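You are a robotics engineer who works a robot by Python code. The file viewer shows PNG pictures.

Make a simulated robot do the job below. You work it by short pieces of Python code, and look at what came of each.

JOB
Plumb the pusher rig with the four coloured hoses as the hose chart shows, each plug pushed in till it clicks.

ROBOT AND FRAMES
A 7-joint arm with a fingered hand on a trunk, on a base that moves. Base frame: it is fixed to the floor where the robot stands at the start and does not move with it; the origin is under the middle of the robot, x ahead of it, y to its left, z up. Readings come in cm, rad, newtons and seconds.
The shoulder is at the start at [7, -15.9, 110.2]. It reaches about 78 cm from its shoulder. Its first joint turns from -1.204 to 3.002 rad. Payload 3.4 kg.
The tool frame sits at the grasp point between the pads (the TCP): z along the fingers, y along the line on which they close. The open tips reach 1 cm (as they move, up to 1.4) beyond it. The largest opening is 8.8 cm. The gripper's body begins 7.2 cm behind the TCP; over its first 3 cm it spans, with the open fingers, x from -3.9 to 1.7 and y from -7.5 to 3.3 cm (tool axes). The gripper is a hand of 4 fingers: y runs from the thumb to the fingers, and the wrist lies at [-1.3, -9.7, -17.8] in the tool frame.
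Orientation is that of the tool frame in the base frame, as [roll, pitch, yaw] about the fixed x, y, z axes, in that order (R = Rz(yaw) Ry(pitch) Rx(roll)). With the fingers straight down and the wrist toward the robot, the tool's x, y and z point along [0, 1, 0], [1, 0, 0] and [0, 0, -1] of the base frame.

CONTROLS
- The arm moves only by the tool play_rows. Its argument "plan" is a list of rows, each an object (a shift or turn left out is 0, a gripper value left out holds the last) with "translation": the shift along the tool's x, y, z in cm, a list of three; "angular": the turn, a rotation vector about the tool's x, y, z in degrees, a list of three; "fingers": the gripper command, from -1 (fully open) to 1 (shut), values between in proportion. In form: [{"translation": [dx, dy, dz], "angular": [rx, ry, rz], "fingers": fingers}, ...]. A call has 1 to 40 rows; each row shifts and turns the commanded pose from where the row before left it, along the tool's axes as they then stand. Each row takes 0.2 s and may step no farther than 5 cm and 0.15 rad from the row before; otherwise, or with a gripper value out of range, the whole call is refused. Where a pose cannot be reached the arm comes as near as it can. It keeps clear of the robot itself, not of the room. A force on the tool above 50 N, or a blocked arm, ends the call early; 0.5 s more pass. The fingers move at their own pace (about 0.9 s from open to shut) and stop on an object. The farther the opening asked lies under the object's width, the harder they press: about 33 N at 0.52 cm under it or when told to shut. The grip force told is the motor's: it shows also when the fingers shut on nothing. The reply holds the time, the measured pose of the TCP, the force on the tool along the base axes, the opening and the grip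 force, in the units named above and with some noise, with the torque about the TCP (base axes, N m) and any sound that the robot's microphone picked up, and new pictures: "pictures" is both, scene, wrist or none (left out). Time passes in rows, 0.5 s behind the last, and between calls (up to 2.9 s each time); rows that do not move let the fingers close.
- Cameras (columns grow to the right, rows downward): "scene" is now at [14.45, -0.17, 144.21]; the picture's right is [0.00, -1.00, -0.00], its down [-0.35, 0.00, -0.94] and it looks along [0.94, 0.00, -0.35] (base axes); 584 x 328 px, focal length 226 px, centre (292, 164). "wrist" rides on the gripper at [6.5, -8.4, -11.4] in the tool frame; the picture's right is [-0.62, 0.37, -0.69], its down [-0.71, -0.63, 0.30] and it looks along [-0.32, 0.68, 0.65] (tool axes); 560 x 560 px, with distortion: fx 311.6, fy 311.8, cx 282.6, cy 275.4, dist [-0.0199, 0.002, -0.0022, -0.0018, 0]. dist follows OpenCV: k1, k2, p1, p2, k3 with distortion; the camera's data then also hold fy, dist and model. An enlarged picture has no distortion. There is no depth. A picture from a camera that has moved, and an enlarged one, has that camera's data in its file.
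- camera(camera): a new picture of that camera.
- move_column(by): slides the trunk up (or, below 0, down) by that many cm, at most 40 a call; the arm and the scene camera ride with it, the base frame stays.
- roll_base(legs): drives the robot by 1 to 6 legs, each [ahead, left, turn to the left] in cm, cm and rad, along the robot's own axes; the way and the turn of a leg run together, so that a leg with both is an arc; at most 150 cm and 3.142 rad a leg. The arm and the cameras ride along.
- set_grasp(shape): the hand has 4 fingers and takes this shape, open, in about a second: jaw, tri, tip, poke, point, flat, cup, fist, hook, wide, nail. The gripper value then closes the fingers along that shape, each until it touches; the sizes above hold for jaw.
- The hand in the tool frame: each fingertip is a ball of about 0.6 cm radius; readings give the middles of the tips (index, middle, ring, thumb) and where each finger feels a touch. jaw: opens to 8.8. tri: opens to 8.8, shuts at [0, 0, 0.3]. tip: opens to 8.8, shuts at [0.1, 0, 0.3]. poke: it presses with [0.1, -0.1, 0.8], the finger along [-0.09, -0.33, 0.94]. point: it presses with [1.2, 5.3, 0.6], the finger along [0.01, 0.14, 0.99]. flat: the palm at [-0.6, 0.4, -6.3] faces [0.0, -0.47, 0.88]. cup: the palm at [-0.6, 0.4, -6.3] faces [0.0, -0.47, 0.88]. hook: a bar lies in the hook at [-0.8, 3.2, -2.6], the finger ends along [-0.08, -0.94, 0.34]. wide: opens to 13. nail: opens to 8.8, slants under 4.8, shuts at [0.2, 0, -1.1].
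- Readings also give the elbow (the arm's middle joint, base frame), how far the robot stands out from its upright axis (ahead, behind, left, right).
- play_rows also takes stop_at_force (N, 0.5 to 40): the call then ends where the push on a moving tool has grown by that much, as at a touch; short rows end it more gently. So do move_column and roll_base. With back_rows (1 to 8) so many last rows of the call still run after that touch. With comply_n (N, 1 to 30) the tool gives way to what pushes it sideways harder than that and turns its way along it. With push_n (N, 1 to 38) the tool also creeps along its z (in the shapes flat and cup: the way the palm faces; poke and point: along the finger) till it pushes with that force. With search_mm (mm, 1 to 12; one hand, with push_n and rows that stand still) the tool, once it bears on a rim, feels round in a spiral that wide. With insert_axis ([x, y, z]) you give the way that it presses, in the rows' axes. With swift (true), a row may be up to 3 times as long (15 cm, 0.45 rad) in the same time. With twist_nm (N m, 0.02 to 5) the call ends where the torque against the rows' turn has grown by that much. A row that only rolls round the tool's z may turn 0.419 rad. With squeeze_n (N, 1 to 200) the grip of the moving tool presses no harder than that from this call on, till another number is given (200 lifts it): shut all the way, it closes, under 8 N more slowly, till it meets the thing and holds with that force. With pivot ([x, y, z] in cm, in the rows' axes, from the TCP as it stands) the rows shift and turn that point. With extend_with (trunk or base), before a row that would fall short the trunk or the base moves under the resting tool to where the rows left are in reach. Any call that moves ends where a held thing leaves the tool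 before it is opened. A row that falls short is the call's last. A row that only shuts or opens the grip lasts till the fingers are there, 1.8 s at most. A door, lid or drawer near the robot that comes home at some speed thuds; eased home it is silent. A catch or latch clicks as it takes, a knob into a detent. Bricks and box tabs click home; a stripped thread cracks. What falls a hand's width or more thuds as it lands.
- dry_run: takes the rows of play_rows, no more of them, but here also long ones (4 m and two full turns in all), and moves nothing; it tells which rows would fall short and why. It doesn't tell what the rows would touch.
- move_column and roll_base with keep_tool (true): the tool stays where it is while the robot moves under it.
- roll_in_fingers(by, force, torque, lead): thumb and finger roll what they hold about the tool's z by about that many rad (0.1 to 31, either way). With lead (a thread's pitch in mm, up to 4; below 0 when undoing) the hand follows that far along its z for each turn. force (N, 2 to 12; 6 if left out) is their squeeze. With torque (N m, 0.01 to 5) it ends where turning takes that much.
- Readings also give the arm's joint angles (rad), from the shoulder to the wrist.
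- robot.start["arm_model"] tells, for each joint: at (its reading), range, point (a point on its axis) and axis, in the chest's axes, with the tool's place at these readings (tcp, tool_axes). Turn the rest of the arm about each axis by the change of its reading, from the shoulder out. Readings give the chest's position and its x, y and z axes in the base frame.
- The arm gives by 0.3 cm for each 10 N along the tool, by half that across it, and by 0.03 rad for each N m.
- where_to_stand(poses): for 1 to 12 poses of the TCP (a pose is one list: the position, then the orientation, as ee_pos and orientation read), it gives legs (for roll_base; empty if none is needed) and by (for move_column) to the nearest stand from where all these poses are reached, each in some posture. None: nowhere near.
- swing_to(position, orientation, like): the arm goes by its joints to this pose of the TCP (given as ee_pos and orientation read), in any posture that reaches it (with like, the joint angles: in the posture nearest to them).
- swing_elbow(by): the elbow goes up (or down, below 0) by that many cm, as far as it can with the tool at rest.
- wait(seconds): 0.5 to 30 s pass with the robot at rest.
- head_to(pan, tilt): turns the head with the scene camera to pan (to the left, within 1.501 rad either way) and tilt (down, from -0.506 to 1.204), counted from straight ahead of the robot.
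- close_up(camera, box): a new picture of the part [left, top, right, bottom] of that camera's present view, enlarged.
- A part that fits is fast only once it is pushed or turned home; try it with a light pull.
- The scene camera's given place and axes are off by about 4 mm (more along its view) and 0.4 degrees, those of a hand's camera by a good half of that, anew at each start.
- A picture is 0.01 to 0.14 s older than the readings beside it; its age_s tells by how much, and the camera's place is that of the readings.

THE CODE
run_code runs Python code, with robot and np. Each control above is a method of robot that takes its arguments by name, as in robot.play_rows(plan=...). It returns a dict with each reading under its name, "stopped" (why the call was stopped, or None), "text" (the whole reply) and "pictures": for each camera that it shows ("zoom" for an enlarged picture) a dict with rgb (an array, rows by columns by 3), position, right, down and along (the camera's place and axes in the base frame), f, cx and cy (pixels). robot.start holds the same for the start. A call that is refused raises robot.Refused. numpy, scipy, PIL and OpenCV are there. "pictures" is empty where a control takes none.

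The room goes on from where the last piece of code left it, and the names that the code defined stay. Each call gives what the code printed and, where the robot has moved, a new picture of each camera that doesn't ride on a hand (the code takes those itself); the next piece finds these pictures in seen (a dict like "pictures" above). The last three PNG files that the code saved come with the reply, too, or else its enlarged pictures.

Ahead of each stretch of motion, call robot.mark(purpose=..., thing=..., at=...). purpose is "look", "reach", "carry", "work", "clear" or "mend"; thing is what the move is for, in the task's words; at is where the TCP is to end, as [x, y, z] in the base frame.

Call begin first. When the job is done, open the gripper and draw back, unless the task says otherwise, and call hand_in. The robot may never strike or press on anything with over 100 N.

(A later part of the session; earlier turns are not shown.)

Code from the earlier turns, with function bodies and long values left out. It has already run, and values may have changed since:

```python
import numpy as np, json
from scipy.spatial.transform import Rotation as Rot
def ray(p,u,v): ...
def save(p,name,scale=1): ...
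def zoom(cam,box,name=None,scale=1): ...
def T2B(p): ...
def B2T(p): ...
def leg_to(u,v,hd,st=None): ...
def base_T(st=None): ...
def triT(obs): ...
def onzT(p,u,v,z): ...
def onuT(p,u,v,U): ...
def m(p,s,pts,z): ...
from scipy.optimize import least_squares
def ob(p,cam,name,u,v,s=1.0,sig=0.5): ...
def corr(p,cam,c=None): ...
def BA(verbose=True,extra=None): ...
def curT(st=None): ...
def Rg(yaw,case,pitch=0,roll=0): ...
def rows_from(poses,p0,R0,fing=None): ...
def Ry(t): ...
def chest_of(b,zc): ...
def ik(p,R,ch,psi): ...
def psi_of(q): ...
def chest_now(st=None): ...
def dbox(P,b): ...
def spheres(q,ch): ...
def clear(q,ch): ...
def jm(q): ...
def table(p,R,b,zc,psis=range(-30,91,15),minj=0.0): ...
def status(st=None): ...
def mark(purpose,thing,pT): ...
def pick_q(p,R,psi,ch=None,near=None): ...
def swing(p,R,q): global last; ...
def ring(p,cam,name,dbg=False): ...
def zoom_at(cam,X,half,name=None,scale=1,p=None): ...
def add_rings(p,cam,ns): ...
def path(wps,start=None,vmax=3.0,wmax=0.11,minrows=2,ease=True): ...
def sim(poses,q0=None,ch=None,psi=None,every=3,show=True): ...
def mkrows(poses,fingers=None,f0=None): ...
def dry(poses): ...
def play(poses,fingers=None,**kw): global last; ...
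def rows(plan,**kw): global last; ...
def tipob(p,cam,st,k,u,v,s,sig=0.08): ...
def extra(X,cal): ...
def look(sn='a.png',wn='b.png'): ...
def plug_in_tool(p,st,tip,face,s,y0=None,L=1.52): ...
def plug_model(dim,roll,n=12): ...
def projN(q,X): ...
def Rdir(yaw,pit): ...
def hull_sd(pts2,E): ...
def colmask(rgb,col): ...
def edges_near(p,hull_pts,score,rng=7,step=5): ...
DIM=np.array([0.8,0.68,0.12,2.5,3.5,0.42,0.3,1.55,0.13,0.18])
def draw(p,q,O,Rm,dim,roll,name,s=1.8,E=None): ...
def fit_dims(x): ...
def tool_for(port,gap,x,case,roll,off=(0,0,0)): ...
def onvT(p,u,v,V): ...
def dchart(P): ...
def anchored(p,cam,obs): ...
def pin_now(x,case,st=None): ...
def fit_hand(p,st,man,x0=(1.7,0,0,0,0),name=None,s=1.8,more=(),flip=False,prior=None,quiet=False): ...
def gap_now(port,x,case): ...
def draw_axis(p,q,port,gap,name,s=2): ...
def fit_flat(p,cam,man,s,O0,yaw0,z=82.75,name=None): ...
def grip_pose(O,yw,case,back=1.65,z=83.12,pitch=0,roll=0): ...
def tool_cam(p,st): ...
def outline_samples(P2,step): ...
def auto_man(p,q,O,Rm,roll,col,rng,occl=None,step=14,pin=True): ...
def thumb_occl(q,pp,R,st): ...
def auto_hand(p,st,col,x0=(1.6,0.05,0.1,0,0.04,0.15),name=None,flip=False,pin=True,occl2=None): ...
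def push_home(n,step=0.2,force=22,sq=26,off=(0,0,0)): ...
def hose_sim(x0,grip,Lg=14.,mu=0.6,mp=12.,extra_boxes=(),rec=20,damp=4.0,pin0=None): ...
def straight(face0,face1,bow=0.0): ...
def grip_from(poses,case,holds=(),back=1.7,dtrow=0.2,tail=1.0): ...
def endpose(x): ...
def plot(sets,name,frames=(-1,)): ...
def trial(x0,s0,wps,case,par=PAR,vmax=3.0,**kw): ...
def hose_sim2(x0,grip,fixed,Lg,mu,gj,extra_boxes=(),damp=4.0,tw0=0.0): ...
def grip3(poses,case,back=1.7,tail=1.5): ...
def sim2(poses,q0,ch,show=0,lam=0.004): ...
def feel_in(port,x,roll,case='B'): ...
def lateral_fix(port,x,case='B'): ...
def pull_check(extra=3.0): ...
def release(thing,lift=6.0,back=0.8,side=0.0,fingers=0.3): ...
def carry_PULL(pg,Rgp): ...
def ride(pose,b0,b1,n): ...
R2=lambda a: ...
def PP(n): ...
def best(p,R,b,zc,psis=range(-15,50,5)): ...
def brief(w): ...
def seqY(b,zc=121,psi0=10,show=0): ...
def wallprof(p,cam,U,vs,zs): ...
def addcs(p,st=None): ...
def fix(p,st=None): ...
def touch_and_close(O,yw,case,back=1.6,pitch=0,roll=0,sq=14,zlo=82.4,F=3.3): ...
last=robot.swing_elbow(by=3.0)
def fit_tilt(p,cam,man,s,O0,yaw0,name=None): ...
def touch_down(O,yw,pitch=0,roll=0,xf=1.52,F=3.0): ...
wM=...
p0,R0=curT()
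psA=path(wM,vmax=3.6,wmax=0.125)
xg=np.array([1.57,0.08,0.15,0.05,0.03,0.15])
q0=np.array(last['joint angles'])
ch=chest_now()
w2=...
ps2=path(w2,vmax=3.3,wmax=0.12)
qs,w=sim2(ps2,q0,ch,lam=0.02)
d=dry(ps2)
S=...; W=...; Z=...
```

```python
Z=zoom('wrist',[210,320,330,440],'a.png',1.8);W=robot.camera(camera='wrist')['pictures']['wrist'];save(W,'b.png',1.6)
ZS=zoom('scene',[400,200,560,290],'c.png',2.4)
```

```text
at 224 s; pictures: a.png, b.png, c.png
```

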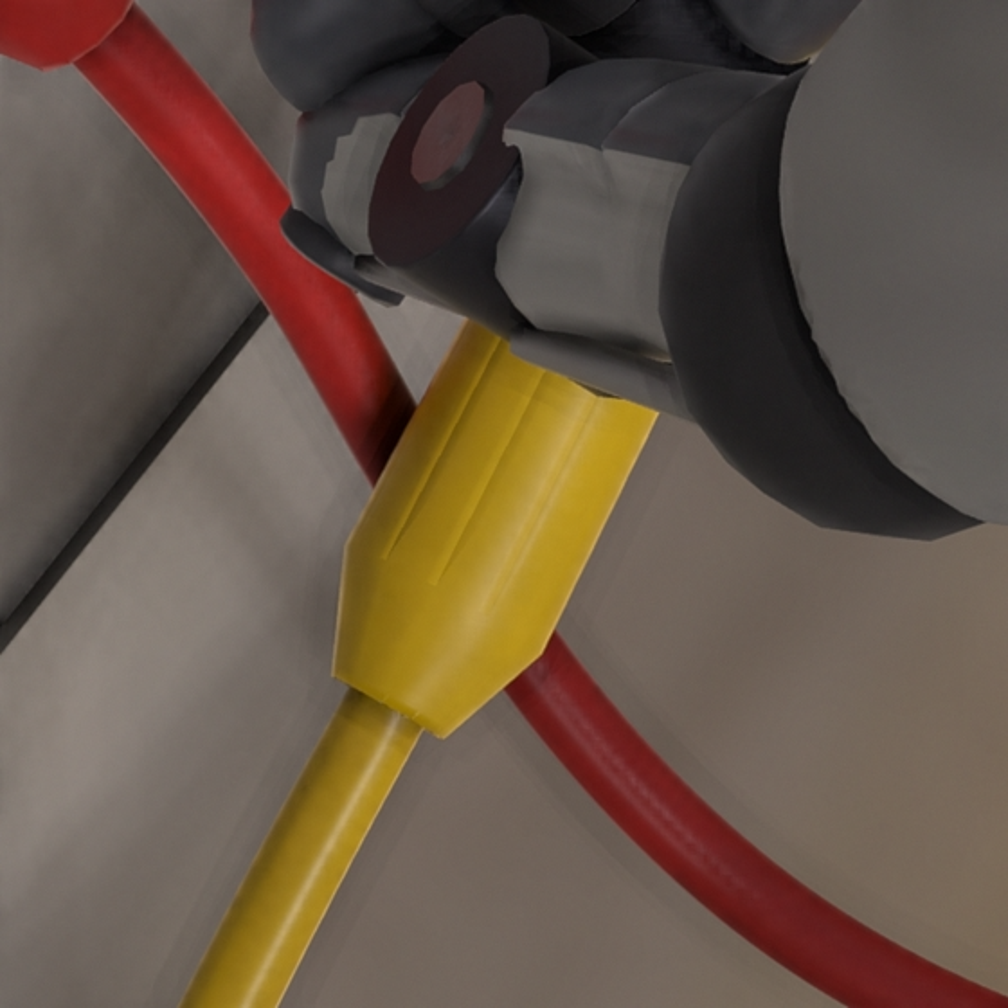

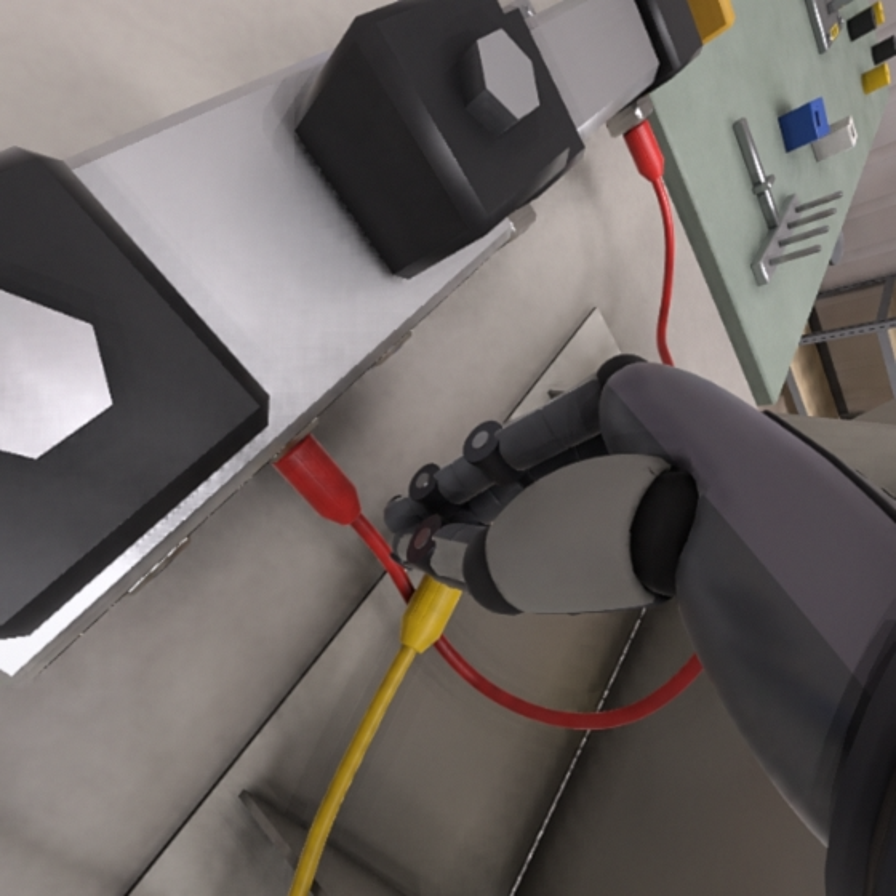

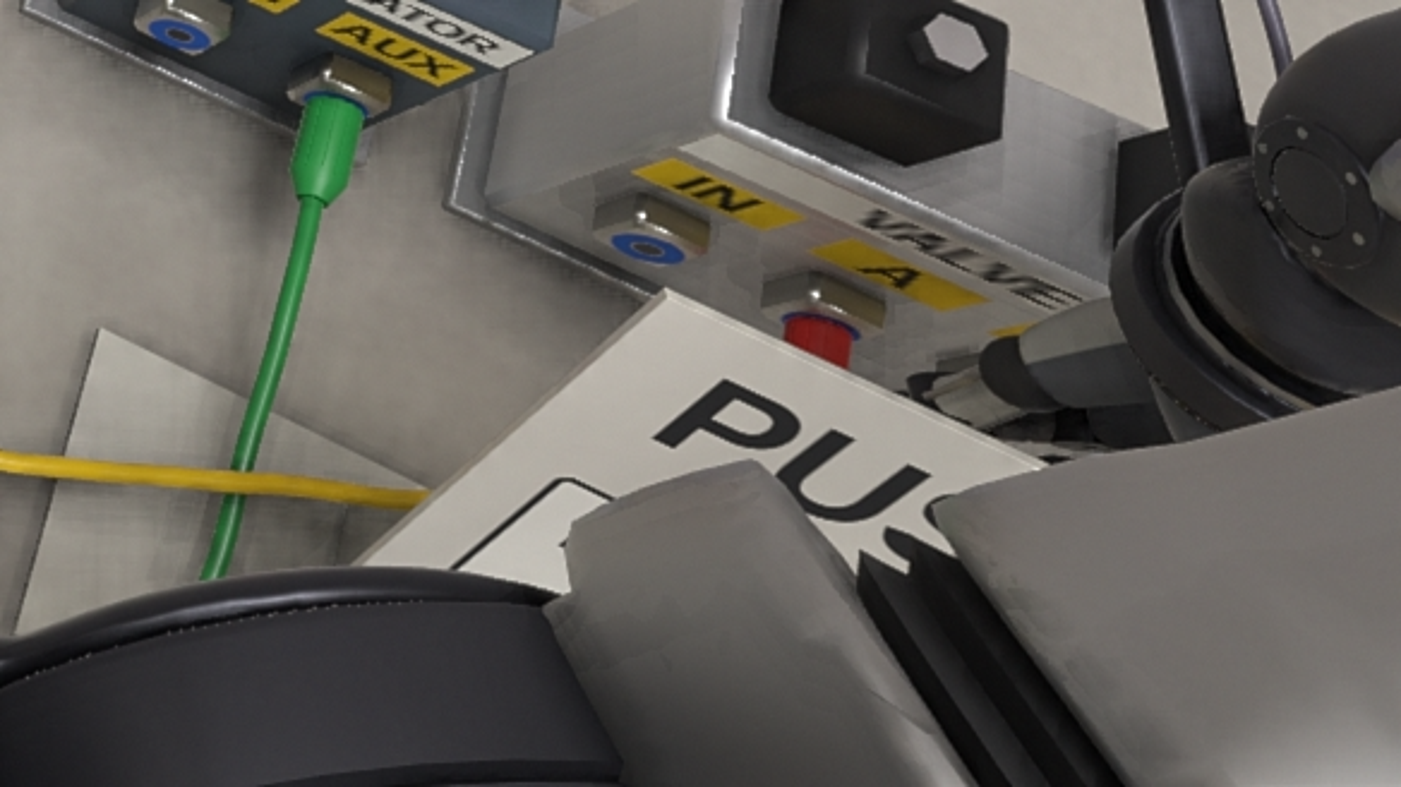

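```python
def fit_free(views,O0,yaw0,pit0=0,name=None,zprior=None):
    def pose(x): return x[:3],Rdir(x[3],0)@Rot.from_euler('y',x[4]).as_matrix()
    nv=len(views)
    def f(x):
        O,Rm=pose(x);r=[]
        for k,(q,man,s) in enumerate(views):
            sc=q['f']/np.linalg.norm(T2B(O)-q['position']);off=x[6+2*k:8+2*k]
            for M,E in zip(plug_model(DIM,x[5]),man):
                if len(E): r+=list(hull_sd(projN(q,O+M@Rm.T)+off*sc,np.array(E)/s)/max(0.7,0.012*sc))
            r+=list(off/(0.002 if k==nv-1 else 0.12))
        if zprior: r.append((O[2]-zprior[0])/zprior[1])
        return np.array(r+[x[4]/0.25])
    b=min((least_squares(f,np.r_[O0,np.radians(yaw0),np.radians(pit0),ro,np.zeros(2*nv)]) for ro in (0,0.13,0.26,0.39)),key=lambda s:s.cost);O,Rm=pose(b.x)
    print('cost',round(b.cost,1),'face',O.round(2),'yaw',np.degrees(b.x[3]).round(1),'nose down',np.degrees(b.x[4]).round(1),'sd',(np.sqrt(np.diag(np.linalg.pinv(b.jac.T@b.jac)))[:5]*[1,1,1,57,57]).round(2))
    if name: draw(Zdraw,views[-1][0],O,Rm,DIM,b.x[5],name,views[-1][2])
    return O,np.degrees(b.x[3]),np.degrees(b.x[4])
Zdraw=Z;V1=(corr(fix(Z),'w'),([(468,322),(430,388),(390,460),(346,545),(339,610),(333,676),(443,738),(495,696),(542,654),(580,572),(620,490),(657,414)],[]),1.8)
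OF,ywF,ptF=fit_free([V1],(87,-11.5,86.8),-65,name='a.png')
ch=chest_now();q0=np.array(last['joint angles'])
for yaw in (ywF,ywF+10):
  for roll in (0,8,16):
    R=Rg(yaw,'B',-ptF,roll);pt=OF-R@[1.5,0,0.1];print('yaw',round(yaw),'roll',roll,pt.round(1));table(pt,R,base_T(),121.2,psis=range(-10,31,10))
```

```text
cost 0.9 face [ 86.26 -11.29  86.89] yaw -88.9 nose down 11.8 sd [0.13 0.07 0.17 3.84 4.71]
yaw -89 roll 0 [86.2 -9.8 87.3]
   -10 [ 2.27  0.99 -0.79  1.41 -0.14 -1.14  2.43] 0.57 chart 7.0/fore rig 0.8/cam
   -10 [-0.87  2.15  2.35  1.41 -0.14 -1.14  2.43] 0.21 chart 7.0/fore rig 0.8/cam
   0 [ 2.43  1.07 -0.8   1.41 -0.32 -1.16  2.55] 0.45 chart 6.4/fore rig 0.8/cam
   0 [ 2.43  1.07 -0.8   1.41  2.82  1.16 -0.59] 0.04 chart 6.4/fore rig 0.8/cam
   0 [-0.71  2.07  2.35  1.41 -0.32 -1.16  2.55] 0.22 chart 6.4/fore rig 0.8/cam
   0 [-0.71  2.07  2.35  1.41  2.82  1.16 -0.59] 0.04 chart 6.4/fore rig 0.8/cam
   10 [ 2.62  1.15 -0.83  1.41 -0.5  -1.21  2.66] 0.35 chart 5.7/fore rig 0.8/cam
   10 [ 2.62  1.15 -0.83  1.41  2.64  1.21 -0.48] 0.22 chart 5.7/fore rig 0.8/cam
   10 [-0.52  1.99  2.31  1.41 -0.5  -1.21  2.66] 0.26 chart 5.7/fore rig 0.8/cam
   10 [-0.52  1.99  2.31  1.41  2.64  1.21 -0.48] 0.22 chart 5.7/fore rig 0.8/cam
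   20 [ 2.86  1.22 -0.93  1.41 -0.67 -1.27  2.75] 0.11 chart 4.9/fore rig 0.8/cam
   20 [ 2.86  1.22 -0.93  1.41  2.47  1.27 -0.39] 0.11 chart 4.9/fore rig 0.8/cam
   20 [-0.28  1.92  2.22  1.41 -0.67 -1.27  2.75] 0.25 chart 4.9/fore rig 0.8/cam
   20 [-0.28  1.92  2.22  1.41  2.47  1.27 -0.39] 0.35 chart 4.9/fore rig 0.8/cam
   30 [ 0.03  1.86  2.05  1.41 -0.82 -1.34  2.84] 0.16 chart 4.0/fore rig 0.8/cam
   30 [ 0.03  1.86  2.05  1.41  2.32  1.34 -0.3 ] 0.52 chart 4.0/fore rig 0.8/cam
yaw -89 roll 8 [86.2 -9.8 87.3]
   -10 [ 2.4   0.96 -0.92  1.54 -0.08 -0.97  2.34] 0.56 chart 5.7/fore rig 2.2/cam
   -10 [-0.74  2.18  2.22  1.54 -0.08 -0.97  2.34] 0.34 chart 5.7/fore rig 2.2/cam
   0 [ 2.59  1.04 -0.95  1.54 -0.28 -0.99  2.48] 0.38 chart 5.2/fore rig 2.2/cam
   0 [ 2.59  1.04 -0.95  1.54  2.86  0.99 -0.66] 0.0 chart 5.2/fore rig 2.2/cam
   0 [-0.55  2.1   2.19  1.54 -0.28 -0.99  2.48] 0.37 chart 5.2/fore rig 2.2/cam
   0 [-0.55  2.1   2.19  1.54  2.86  0.99 -0.66] 0.0 chart 5.2/fore rig 2.2/cam
   10 [ 2.81  1.11 -1.02  1.54 -0.48 -1.03  2.61] 0.16 chart 4.6/fore rig 2.2/cam
   10 [ 2.81  1.11 -1.02  1.54  2.66  1.03 -0.53] 0.16 chart 4.6/fore rig 2.2/cam
   10 [-0.34  2.04  2.13  1.54 -0.48 -1.03  2.61] 0.39 chart 4.6/fore rig 2.2/cam
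   10 [-0.34  2.04  2.13  1.54  2.66  1.03 -0.53] 0.2 chart 4.6/fore rig 2.2/cam
   20 [-0.08  1.98  2.01  1.54 -0.66 -1.1   2.73] 0.27 chart 3.9/fore rig 2.2/cam
   20 [-0.08  1.98  2.01  1.54  2.48  1.1  -0.41] 0.38 chart 3.9/fore rig 2.2/cam
   30 [ 0.23  1.93  1.85  1.54 -0.83 -1.18  2.82] 0.18 chart 3.1/fore rig 2.2/cam
   30 [ 0.23  1.93  1.85  1.54  2.31  1.18 -0.32] 0.55 chart 3.1/fore rig 2.2/cam
yaw -89 roll 16 [86.1 -9.8 87.3]
   -10 [ 2.52  0.94 -1.03  1.65  0.02 -0.8   2.22] 0.45 chart 3.8/fore rig 4.0/cam
   -10 [-0.62  2.2   2.11  1.65  0.02 -0.8   2.22] 0.37 chart 3.8/fore rig 4.0/cam
   0 [ 2.72  1.01 -1.08  1.65 -0.22 -0.82  2.39] 0.25 chart 3.4/fore rig 4.0/cam
   0 [-0.42  2.13  2.06  1.65 -0.22 -0.82  2.39] 0.43 chart 3.4/fore rig 4.0/cam
   10 [ 2.95  1.07 -1.17  1.65 -0.45 -0.86  2.55] 0.01 chart 2.9/fore rig 4.0/cam
   10 [ 2.95  1.07 -1.17  1.65  2.69  0.86 -0.59] 0.01 chart 2.9/fore rig 4.0/cam
   10 [-0.19  2.08  1.97  1.65 -0.45 -0.86  2.55] 0.45 chart 2.9/fore rig 4.0/cam
   10 [-0.19  2.08  1.97  1.65  2.69  0.86 -0.59] 0.17 chart 2.9/fore rig 4.0/cam
   20 [ 0.08  2.03  1.85  1.65 -0.66 -0.93  2.69] 0.31 chart 2.4/fore rig 4.0/cam
   20 [ 0.08  2.03  1.85  1.65  2.48  0.93 -0.45] 0.38 chart 2.4/fore rig 4.0/cam
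   30 [ 0.37  2.    1.7   1.65 -0.84 -1.01  2.8 ] 0.2 chart 1.8/fore rig 4.0/cam
   30 [ 0.37  2.    1.7   1.65  2.3   1.01 -0.34] 0.56 chart 1.8/fore rig 4.0/cam
yaw -79 roll 0 [86.  -9.9 87.3]
   -10 [ 2.27  0.95 -0.78  1.48 -0.24 -1.06  2.37] 0.64 chart 6.9/hand2 rig -0.8/cam
   -10 [-0.87  2.19  2.36  1.48 -0.24 -1.06  2.37] 0.2 chart 6.9/hand2 rig -0.8/cam
   0 [ 2.43  1.03 -0.78  1.48 -0.43 -1.1   2.49] 0.51 chart 6.7/fore rig -0.8/cam
   0 [ 2.43  1.03 -0.78  1.48  2.72  1.1  -0.65] 0.15 chart 6.7/fore rig -0.8/cam
   0 [-0.71  2.11  2.36  1.48 -0.43 -1.1   2.49] 0.21 chart 6.7/fore rig -0.8/cam
   0 [-0.71  2.11  2.36  1.48  2.72  1.1  -0.65] 0.15 chart 6.7/fore rig -0.8/cam
   10 [ 2.61  1.12 -0.81  1.48 -0.61 -1.16  2.6 ] 0.36 chart 6.0/fore rig -0.8/cam
   10 [ 2.61  1.12 -0.81  1.48  2.54  1.16 -0.54] 0.33 chart 6.0/fore rig -0.8/cam
   10 [-0.53  2.02  2.33  1.48 -0.61 -1.16  2.6 ] 0.24 chart 6.0/fore rig -0.8/cam
   10 [-0.53  2.02  2.33  1.48  2.54  1.16 -0.54] 0.24 chart 6.0/fore rig -0.8/cam
   20 [ 2.83  1.2  -0.89  1.48 -0.77 -1.23  2.7 ] 0.13 chart 5.1/fore rig -0.8/cam
   20 [ 2.83  1.2  -0.89  1.48  2.37  1.23 -0.45] 0.13 chart 5.1/fore rig -0.8/cam
   20 [-0.31  1.94  2.25  1.48 -0.77 -1.23  2.7 ] 0.31 chart 5.1/fore rig -0.8/cam
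   20 [-0.31  1.94  2.25  1.48  2.37  1.23 -0.45] 0.32 chart 5.1/fore rig -0.8/cam
   30 [-0.01  1.88  2.09  1.48 -0.93 -1.32  2.78] 0.23 chart 4.2/fore rig -0.8/cam
   30 [-0.01  1.88  2.09  1.48  2.22  1.32 -0.37] 0.47 chart 4.2/fore rig -0.8/cam
yaw -79 roll 8 [85.9 -9.9 87.3]
   -10 [ 2.4   0.94 -0.9   1.58 -0.17 -0.91  2.27] 0.57 chart 5.8/fore rig 0.8/cam
   -10 [-0.74  2.21  2.24  1.58 -0.17 -0.91  2.27] 0.33 chart 5.8/fore rig 0.8/cam
   0 [ 2.58  1.01 -0.93  1.58 -0.38 -0.94  2.42] 0.39 chart 5.4/fore rig 0.8/cam
   0 [ 2.58  1.01 -0.93  1.58  2.76  0.94 -0.73] 0.1 chart 5.3/fore rig 0.8/cam
   0 [-0.56  2.13  2.21  1.58 -0.38 -0.94  2.42] 0.35 chart 5.3/fore rig 0.8/cam
   0 [-0.56  2.13  2.21  1.58  2.76  0.94 -0.73] 0.1 chart 5.3/fore rig 0.8/cam
   10 [ 2.79  1.09 -0.99  1.58 -0.58 -1.    2.55] 0.18 chart 4.8/fore rig 0.8/cam
   10 [ 2.79  1.09 -0.99  1.58  2.56  1.   -0.59] 0.18 chart 4.7/fore rig 0.8/cam
   10 [-0.36  2.06  2.15  1.58 -0.58 -1.    2.55] 0.41 chart 4.7/fore rig 0.8/cam
   10 [-0.36  2.06  2.15  1.58  2.56  1.   -0.59] 0.3 chart 4.7/fore rig 0.8/cam
   20 [-0.11  1.99  2.05  1.58 -0.76 -1.07  2.66] 0.34 chart 4.0/fore rig 0.8/cam
   20 [-0.11  1.99  2.05  1.58  2.38  1.07 -0.48] 0.48 chart 4.0/fore rig 0.8/cam
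   30 [ 0.2   1.94  1.89  1.58 -0.93 -1.16  2.75] 0.25 chart 3.3/fore rig 0.8/cam
   30 [ 0.2   1.94  1.89  1.58  2.21  1.16 -0.39] 0.62 chart 3.3/fore rig 0.8/cam
yaw -79 roll 16 [85.9 -9.9 87.3]
   -10 [ 2.51  0.93 -1.02  1.67 -0.07 -0.76  2.13] 0.46 chart 3.9/fore rig 2.7/cam
   -10 [-0.63  2.21  2.13  1.67 -0.07 -0.76  2.13] 0.35 chart 3.9/fore rig 2.7/cam
   0 [ 2.71  0.99 -1.07  1.67 -0.31 -0.79  2.31] 0.26 chart 3.5/fore rig 2.7/cam
   0 [ 2.71  0.99 -1.07  1.67  2.83  0.79 -0.83] 0.03 chart 3.5/fore rig 2.7/cam
   0 [-0.43  2.15  2.08  1.67 -0.31 -0.79  2.31] 0.42 chart 3.5/fore rig 2.7/cam
   0 [-0.43  2.15  2.08  1.67  2.83  0.79 -0.83] 0.03 chart 3.5/fore rig 2.7/cam
   10 [ 2.93  1.05 -1.15  1.67 -0.54 -0.84  2.47] 0.03 chart 3.0/fore rig 2.7/cam
   10 [ 2.93  1.05 -1.15  1.67  2.6   0.84 -0.67] 0.03 chart 3.0/fore rig 2.7/cam
   10 [-0.21  2.09  2.    1.67 -0.54 -0.84  2.47] 0.48 chart 3.0/fore rig 2.7/cam
   10 [-0.21  2.09  2.    1.67  2.6   0.84 -0.67] 0.26 chart 3.0/fore rig 2.7/cam
   20 [ 0.05  2.04  1.88  1.67 -0.75 -0.91  2.6 ] 0.4 chart 2.5/fore rig 2.7/cam
   20 [ 0.05  2.04  1.88  1.67  2.39  0.91 -0.54] 0.47 chart 2.5/fore rig 2.7/cam
   30 [ 0.35  2.01  1.73  1.67 -0.93 -1.01  2.7 ] 0.3 chart 1.9/fore rig 2.7/cam
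   30 [ 0.35  2.01  1.73  1.67  2.21  1.01 -0.44] 0.56 chart 1.9/fore rig 2.7/cam
at 224 s; pictures: a.png
```

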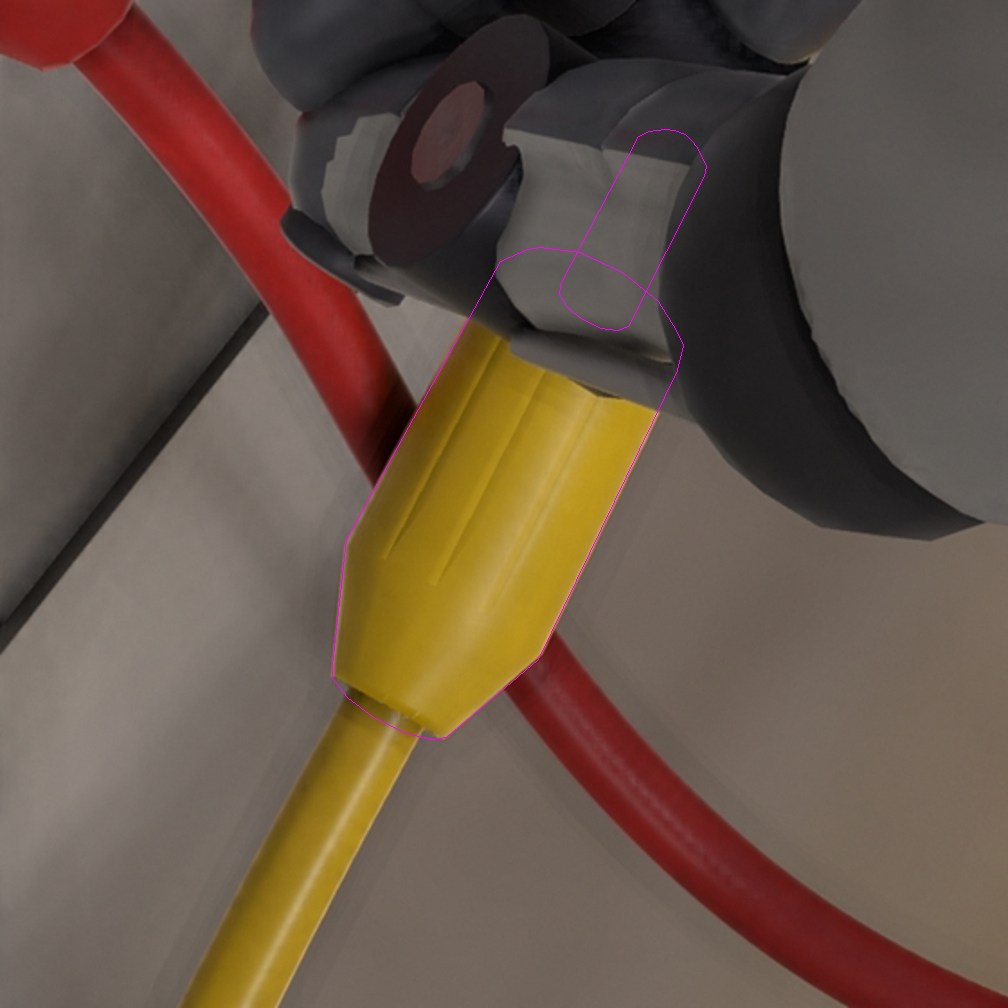

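```python
V1=(corr(fix(Z),'w'),([(468,322),(430,388),(390,460),(346,545),(339,610),(333,676),(355,691),(385,708),(415,723),(443,738),(495,696),(542,654),(580,572),(620,490),(657,414)],[]),1.8)
OF,ywF,ptF=fit_free([V1],(87,-11.5,86.8),-65,name='a.png')
q=V1[0]
def hose_pt(q,c,w,s=1.8,D=0.56):
    o,d=ray(q,c[0]/s,c[1]/s);return B2T(o+d*(D*q['f']/(w/s))/(d@q['along'])).round(1)
print('red',hose_pt(q,(150,95),78),hose_pt(q,(365,400),74),hose_pt(q,(575,710),72),hose_pt(q,(780,910),73))
print('yel',hose_pt(q,(365,740),82),hose_pt(q,(245,980),82))
for uv in [(105,35),(365,400),(575,710),(780,910)]: print(uv,[onzT(q,uv[0]/1.8,uv[1]/1.8,z).round(1)[:2].tolist() for z in (85,85.5,86,86.5,86.95)])
```

```text
cost 3.3 face [ 86.5  -11.36  87.18] yaw -79.1 nose down -0.3 sd [0.29 0.08 0.41 0.93 1.15]
red [ 89.9 -10.   86.2] [86.9 -9.7 86.1] [83.9 -9.2 86.5] [82.1 -9.  87.6]
yel [86.2 -7.7 87.6] [85.4 -6.2 87. ]
(105, 35) [[90.0, -10.4], [90.2, -10.3], [90.4, -10.1], [90.6, -10.0], [90.8, -9.8]]
(365, 400) [[86.2, -10.0], [86.5, -9.9], [86.8, -9.7], [87.1, -9.6], [87.4, -9.5]]
(575, 710) [[82.7, -9.6], [83.1, -9.4], [83.5, -9.3], [83.9, -9.2], [84.3, -9.1]]
(780, 910) [[79.5, -9.7], [80.0, -9.5], [80.5, -9.4], [81.0, -9.3], [81.4, -9.2]]
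at 224 s; pictures: a.png
```

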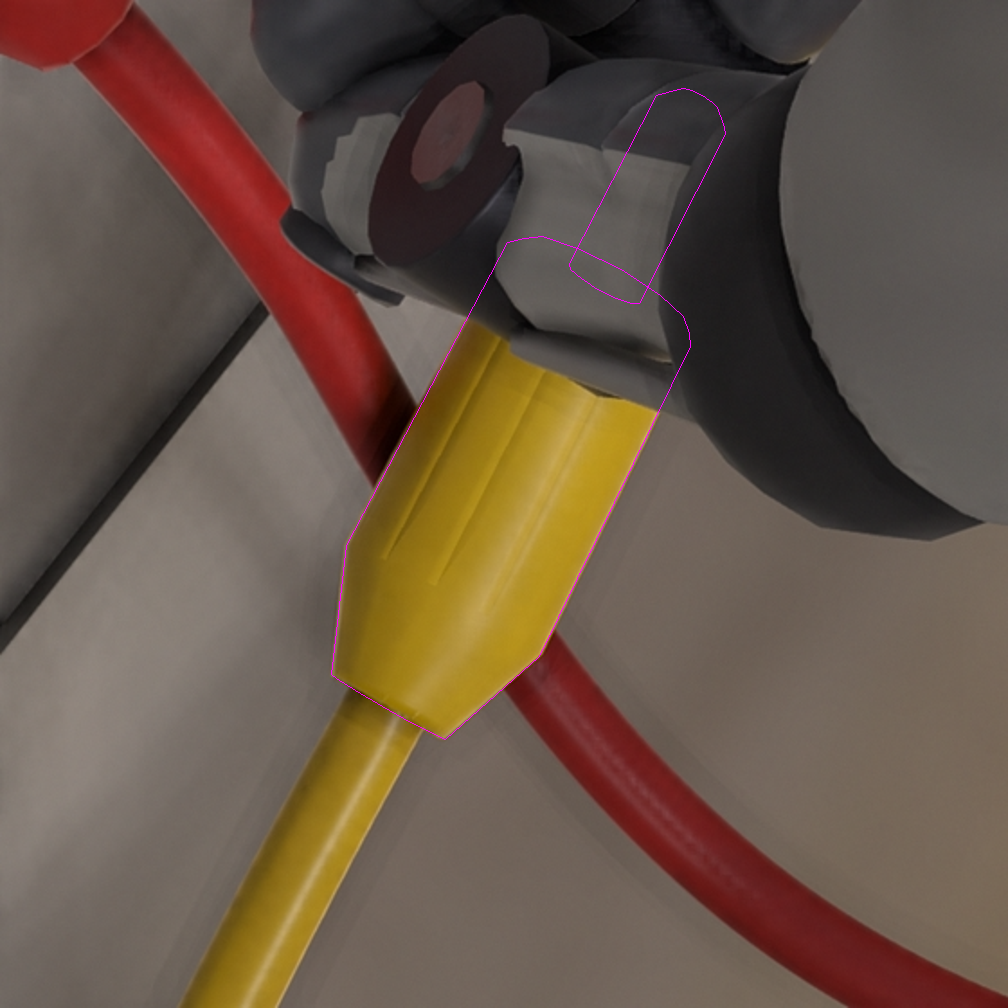

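```python
import time
ch=chest_now();q0=np.array(last['joint angles'])
Rq=Rg(ywF,'B',2,4);pq=OF-Rq@[1.5,0,0.13]
wps=[((89.5,-9.8,92),Rg(-20,'B',0,12)),((87,-9.9,91.3),Rg(-60,'B',2,7)),(pq+[0,0,2.0],Rq)]
ps=path(wps,vmax=2.5,wmax=0.125);qs,w=sim2(ps+[(pq,Rq)],q0,ch,lam=0.02,show=2);print(len(ps),brief(w))
xB=np.array([1.5,0.05,0.15,0.06,0.04,0.1])
for roll in (12,):
    w3=[(pq+[0.6,-1.5,2.5],Rg(-75,'B',2,5)),((89,-19.5,90),Rg(-55,'B',-2,8)),((90.0,-18.5,88.8),Rg(-22,'B',-3,roll)),tool_for('B',2.5,xB,'B',roll,(0,0,0.1))]
    ps3=path(w3,start=(pq,Rq),vmax=2.2,wmax=0.11);qs3,w=sim2(ps3+[tool_for('B',g,xB,'B',roll) for g in (1.5,0.5,-0.3)],qs[-1],ch,lam=0.02,show=2);print(len(ps3),brief(w))
```

```text
   1 [90.1 -9.8 91.5] [ 2.68  0.73 -1.    1.98  2.02  0.35 -1.05] psi -3 jm (0.28, 1) chart (4.6, 'hand5') rig (4.0, 'hand4')
   3 [89.5 -9.8 92. ] [ 2.63  0.68 -0.99  2.    2.1   0.37 -0.86] psi -6 jm (0.33, 1) chart (4.3, 'hand5') rig (4.4, 'hand4')
   5 [88.8 -9.8 91.9] [ 2.61  0.69 -0.96  1.98  2.24  0.47 -0.76] psi -6 jm (0.36, 1) chart (4.7, 'hand5') rig (4.5, 'hand4')
   7 [87.9 -9.9 91.7] [ 2.58  0.7  -0.94  1.94  2.36  0.56 -0.66] psi -6 jm (0.38, 1) chart (5.0, 'hand2') rig (4.7, 'hand4')
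   9 [87.1 -9.9 91.3] [ 2.56  0.73 -0.92  1.9   2.48  0.65 -0.56] psi -6 jm (0.38, 5) chart (4.5, 'hand2') rig (4.9, 'hand4')
   11 [86.5 -9.9 90.3] [ 2.55  0.81 -0.89  1.81  2.55  0.78 -0.43] psi -3 jm (0.32, 5) chart (4.8, 'hand2') rig (4.7, 'cam')
   13 [86.2 -9.9 89.3] [ 2.55  0.88 -0.86  1.74  2.56  0.86 -0.33] psi 0 jm (0.31, 5) chart (5.3, 'hand2') rig (3.6, 'cam')
   14 [86.2 -9.9 87.3] [ 2.51  0.94 -0.81  1.71  2.51  0.85 -0.29] psi 1 jm (0.35, 5) chart (6.1, 'fore') rig (1.7, 'cam')
14 {'chart': (4.3, 'hand5', 3), 'rig': (1.7, 'cam', 14), 'head': (13.9, 'upper', 2), 'jm': (0.23, 1, 0), '-step': (-0.09, '', 2)}
   1 [ 86.8 -11.4  89.8] [ 2.6   0.89 -0.9   1.72  2.49  0.86 -0.38] psi 1 jm (0.36, 1) chart (5.4, 'hand2') rig (4.1, 'cam')
   3 [ 88.  -16.   89.9] [ 2.65  0.96 -0.97  1.59  2.45  0.86 -0.63] psi 1 jm (0.32, 1) chart (6.2, 'hand2') rig (3.5, 'hand4')
   5 [ 89.  -19.5  90. ] [ 2.67  1.02 -1.02  1.46  2.43  0.85 -0.87] psi 1 jm (0.29, 1) chart (5.5, 'hand9') rig (3.0, 'hand4')
   7 [ 89.4 -19.4  89.8] [ 2.64  0.99 -1.03  1.52  2.43  0.72 -1.02] psi -2 jm (0.33, 1) chart (5.7, 'hand9') rig (2.7, 'hand4')
   9 [ 89.8 -19.   89.3] [ 2.63  0.97 -1.04  1.57  2.38  0.59 -1.15] psi -4 jm (0.34, 1) chart (5.8, 'fore') rig (2.8, 'hand4')
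   11 [ 90.  -18.4  88.7] [ 2.62  0.95 -1.05  1.63  2.33  0.46 -1.27] psi -5 jm (0.35, 1) chart (5.0, 'fore') rig (3.1, 'hand4')
   13 [ 90.2 -17.2  88.1] [ 2.56  0.92 -1.04  1.71  2.2   0.3  -1.29] psi -8 jm (0.4, 1) chart (3.9, 'fore') rig (2.9, 'cam')
   15 [ 90.3 -15.7  87.4] [ 2.43  0.85 -1.01  1.79  2.1   0.11 -1.26] psi -15 jm (0.54, 1) chart (2.9, 'fore') rig (2.5, 'cam')
   17 [ 91.3 -15.3  87.1] [ 2.44  0.86 -0.98  1.77  1.97  0.13 -1.17] psi -13 jm (0.53, 1) chart (3.5, 'fore') rig (2.1, 'cam')
   19 [ 93.1 -15.3  87.1] [ 2.48  0.9  -0.94  1.71  2.01  0.21 -1.23] psi -8 jm (0.49, 1) chart (4.9, 'fore') rig (1.1, 'hand4')
17 {'chart': (2.7, 'fore', 16), 'rig': (1.1, 'hand4', 19), 'head': (14.0, 'upper', 0), 'jm': (0.29, 1, 5), '-step': (-0.14, '', 3)}
at 224 s; pictures: none, as the robot has not moved
```

```python
mark('mend','yellow hose, first plug',pq)
d=dry(ps)
if 'every row' in d['text']:
    play(ps,fingers=0.3)
    Z=zoom('wrist',[150,240,350,440],'a.png',1.8);addcs(Z);W=robot.camera(camera='wrist')['pictures']['wrist'];save(W,'c.png',1.6)
    draw(Z,corr(fix(Z),'w'),OF,Rdir(np.radians(ywF),0),DIM,0.1,'b.png',1.8)
```

```text
dry: every row is in reach
t 227.6 stopped None TCP [ 86.15 -10.13  89.22] x [ 0.185 -0.982  0.033] z [ 0.071 -0.02  -0.997]
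 F(T) [ 0.2  0.2 -0.1] M [ 0.01 -0.03  0.  ] open 2.78 grip 0.0 tips [[0.67, 2.14, 0.39], [-0.71, 2.11, 0.42], [-2.1, -0.6, -4.61], [0.06, -2.2, 0.34]]
 q [ 2.548  0.874 -0.86   1.747  2.562  0.864 -0.333] psi -0.6 base [49.34 28.06  0.5 ] chest z 121.14 {'chart': (5.4, 'hand2'), 'rig': (3.5, 'cam'), 'wall': (31.7, 'fore'), 'head': (14.0, 'upper'), 'chest': (14.7, 'upper')}
  * joints allow a turn about the tool's z of : [0.873, -0.873]
at 228 s; pictures: scene, a.png, c.png, b.png
```

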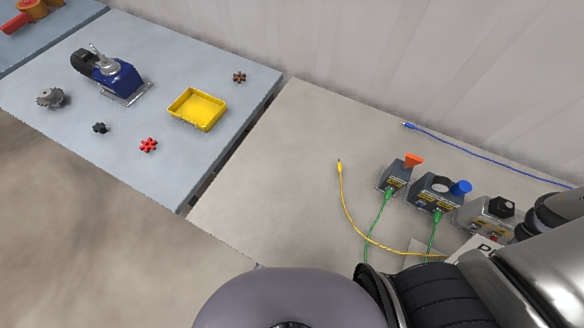

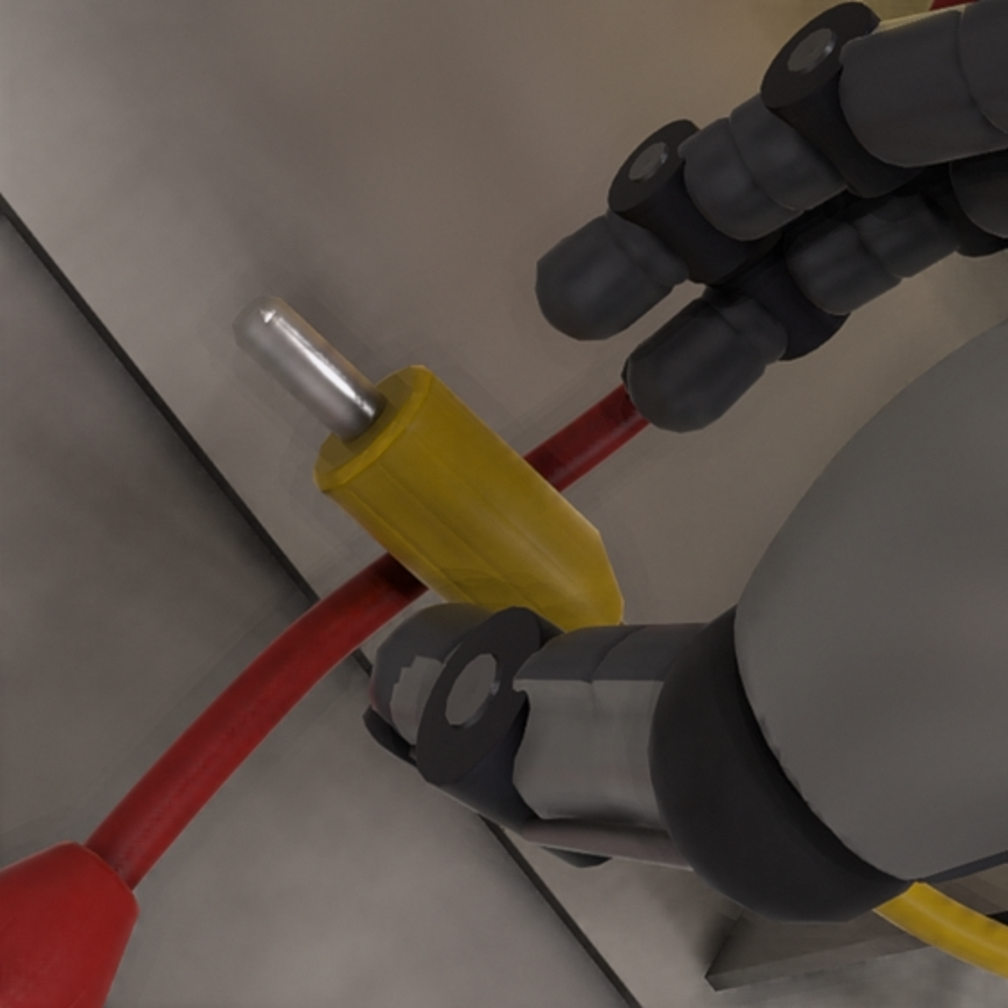

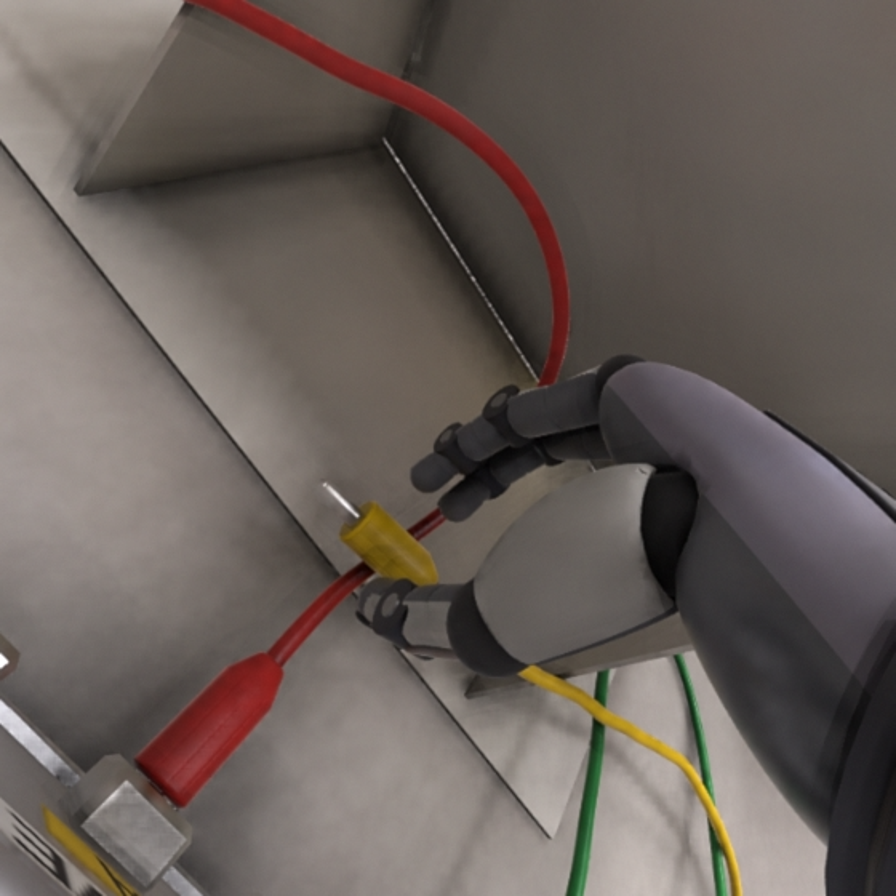

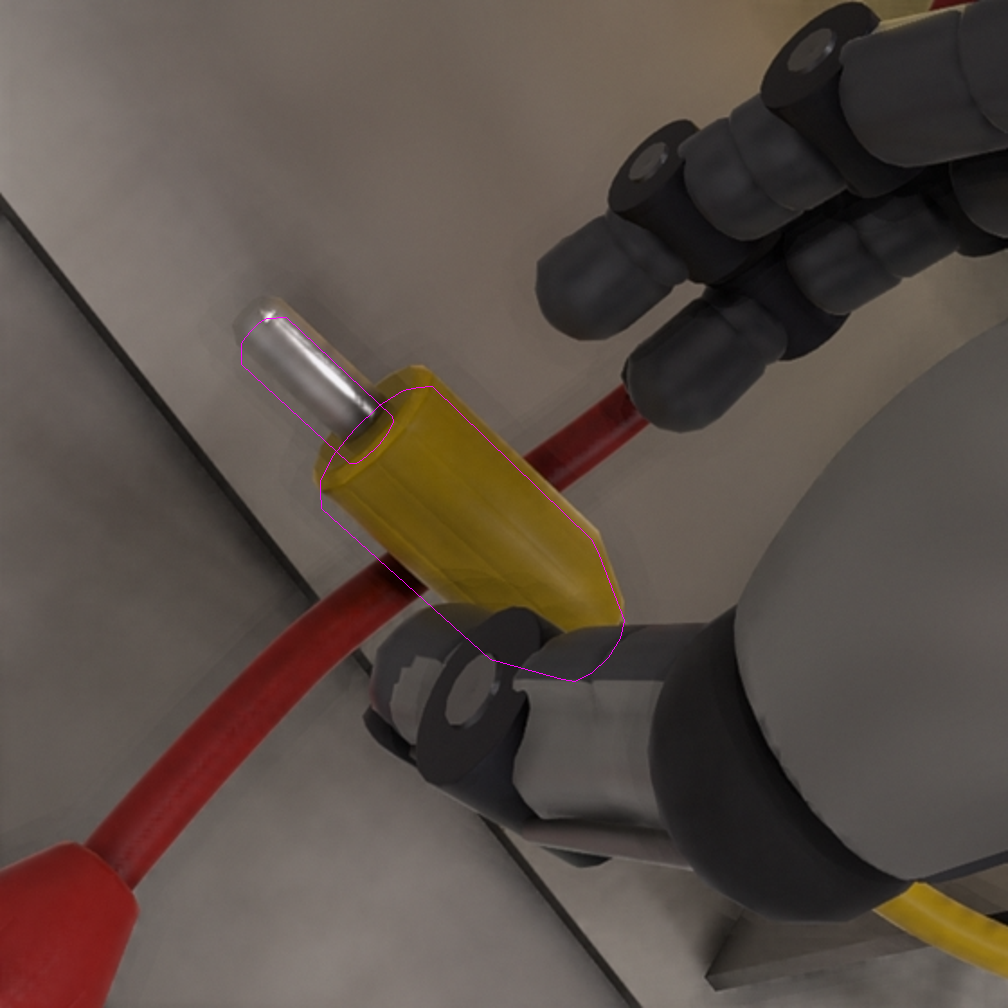

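```python
sl=[(314,470),(318,489),(360,530),(440,598),(412,365),(428,368),(470,408),(540,474),(599,532),(612,565),(623,600),(322,446),(388,376)]
pn=[(233,326),(240,347),(280,383),(325,424),(265,295),(282,298),(320,333),(368,379),(246,306)]
Zdraw=Z;V2=(corr(fix(Z),'w'),(sl,pn),1.8)
OF2,ywF2,ptF2=fit_free([V1,V2],OF,ywF,name='a.png')
fit_free([V2],OF,ywF)
pc,Rc_=curT();print('in tool',(Rc_.T@(OF2-pc)).round(2))
q=V2[0]
for uv in [(110,868),(230,720),(330,620),(400,572),(545,470),(635,405)]: print(uv,[onzT(q,uv[0]/1.8,uv[1]/1.8,z).round(1)[:2].tolist() for z in (85.5,86,86.5,86.95)])
```

```text
cost 13.0 face [ 86.59 -11.61  87.5 ] yaw -78.7 nose down -0.6 sd [0.03 0.01 0.06 0.49 0.81]
cost 3.5 face [ 86.63 -11.62  87.58] yaw -78.3 nose down -1.2 sd [0.05 0.01 0.09 0.57 1.06]
in tool [ 1.48 -0.04  1.78]
(110, 868) [[90.4, -9.7], [90.5, -9.9], [90.6, -10.0], [90.7, -10.2]]
(230, 720) [[88.7, -9.9], [88.9, -10.0], [89.0, -10.2], [89.2, -10.3]]
(330, 620) [[87.2, -9.8], [87.4, -10.0], [87.7, -10.2], [87.9, -10.3]]
(400, 572) [[86.2, -9.6], [86.5, -9.8], [86.8, -10.0], [87.0, -10.1]]
(545, 470) [[83.9, -9.2], [84.2, -9.4], [84.6, -9.5], [84.9, -9.7]]
(635, 405) [[82.2, -8.9], [82.6, -9.1], [83.0, -9.2], [83.3, -9.4]]
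at 228 s; pictures: a.png
```

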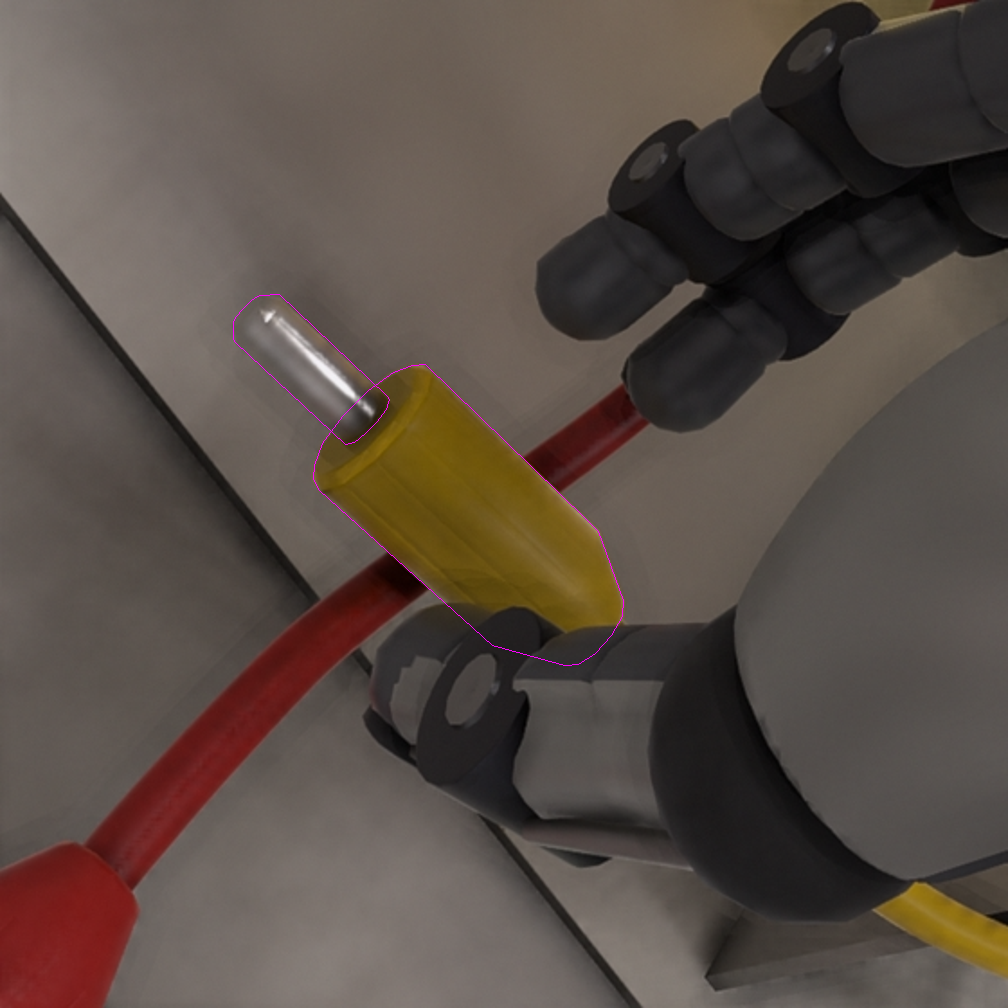

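```python
rows([{'translation':[-0.02,-0.02,0.6],'fingers':0.35},{'translation':[-0.02,-0.02,0.55],'fingers':0.42},{'translation':[0,0,0.35],'fingers':0.45},{'translation':[0,0,0.2],'fingers':0.45}])
Z=zoom('wrist',[150,220,310,380]);addcs(Z);t0=time.time();xg=auto_hand(fix(Z),last,'yellow',x0=(1.52,0,0.1,0,0,0.1));print('fit s',time.time()-t0)
xg=auto_hand(fix(Z),last,'yellow',x0=xg,name='a.png')
```

```text
t 228.8 stopped None TCP [ 86.36 -10.18  87.6 ] x [ 0.185 -0.982  0.035] z [ 0.071 -0.022 -0.997]
 F(T) [-0.5 -1.2 -0.7] M [-0.01  0.    0.03] open 2.46 grip 0.0 tips [[0.76, 1.87, 0.31], [-0.71, 1.7, 0.3], [-2.1, -0.6, -4.61], [0.01, -1.87, 0.18]]
 q [ 2.517  0.934 -0.813  1.712  2.512  0.862 -0.288] psi 1.4 base [49.34 28.06  0.5 ] chest z 121.45 {'chart': (6.1, 'hand2'), 'rig': (2.0, 'cam'), 'wall': (31.6, 'fore'), 'head': (14.0, 'upper'), 'chest': (14.9, 'upper')}
  * joints allow a turn about the tool's z of : [0.873, -0.873]
auto 26 29 cost 6.7 face [1.47 0.08 0.36] yaw,pitch,roll [-0.1 -3.3 13.4] tip [3.07 0.08 0.46]
fit s 1.108778476715088
auto 26 29 cost 6.9 face [1.47 0.08 0.36] yaw,pitch,roll [-0.1 -3.4 13.6] tip [3.07 0.08 0.46]
at 229 s; pictures: scene, a.png
```

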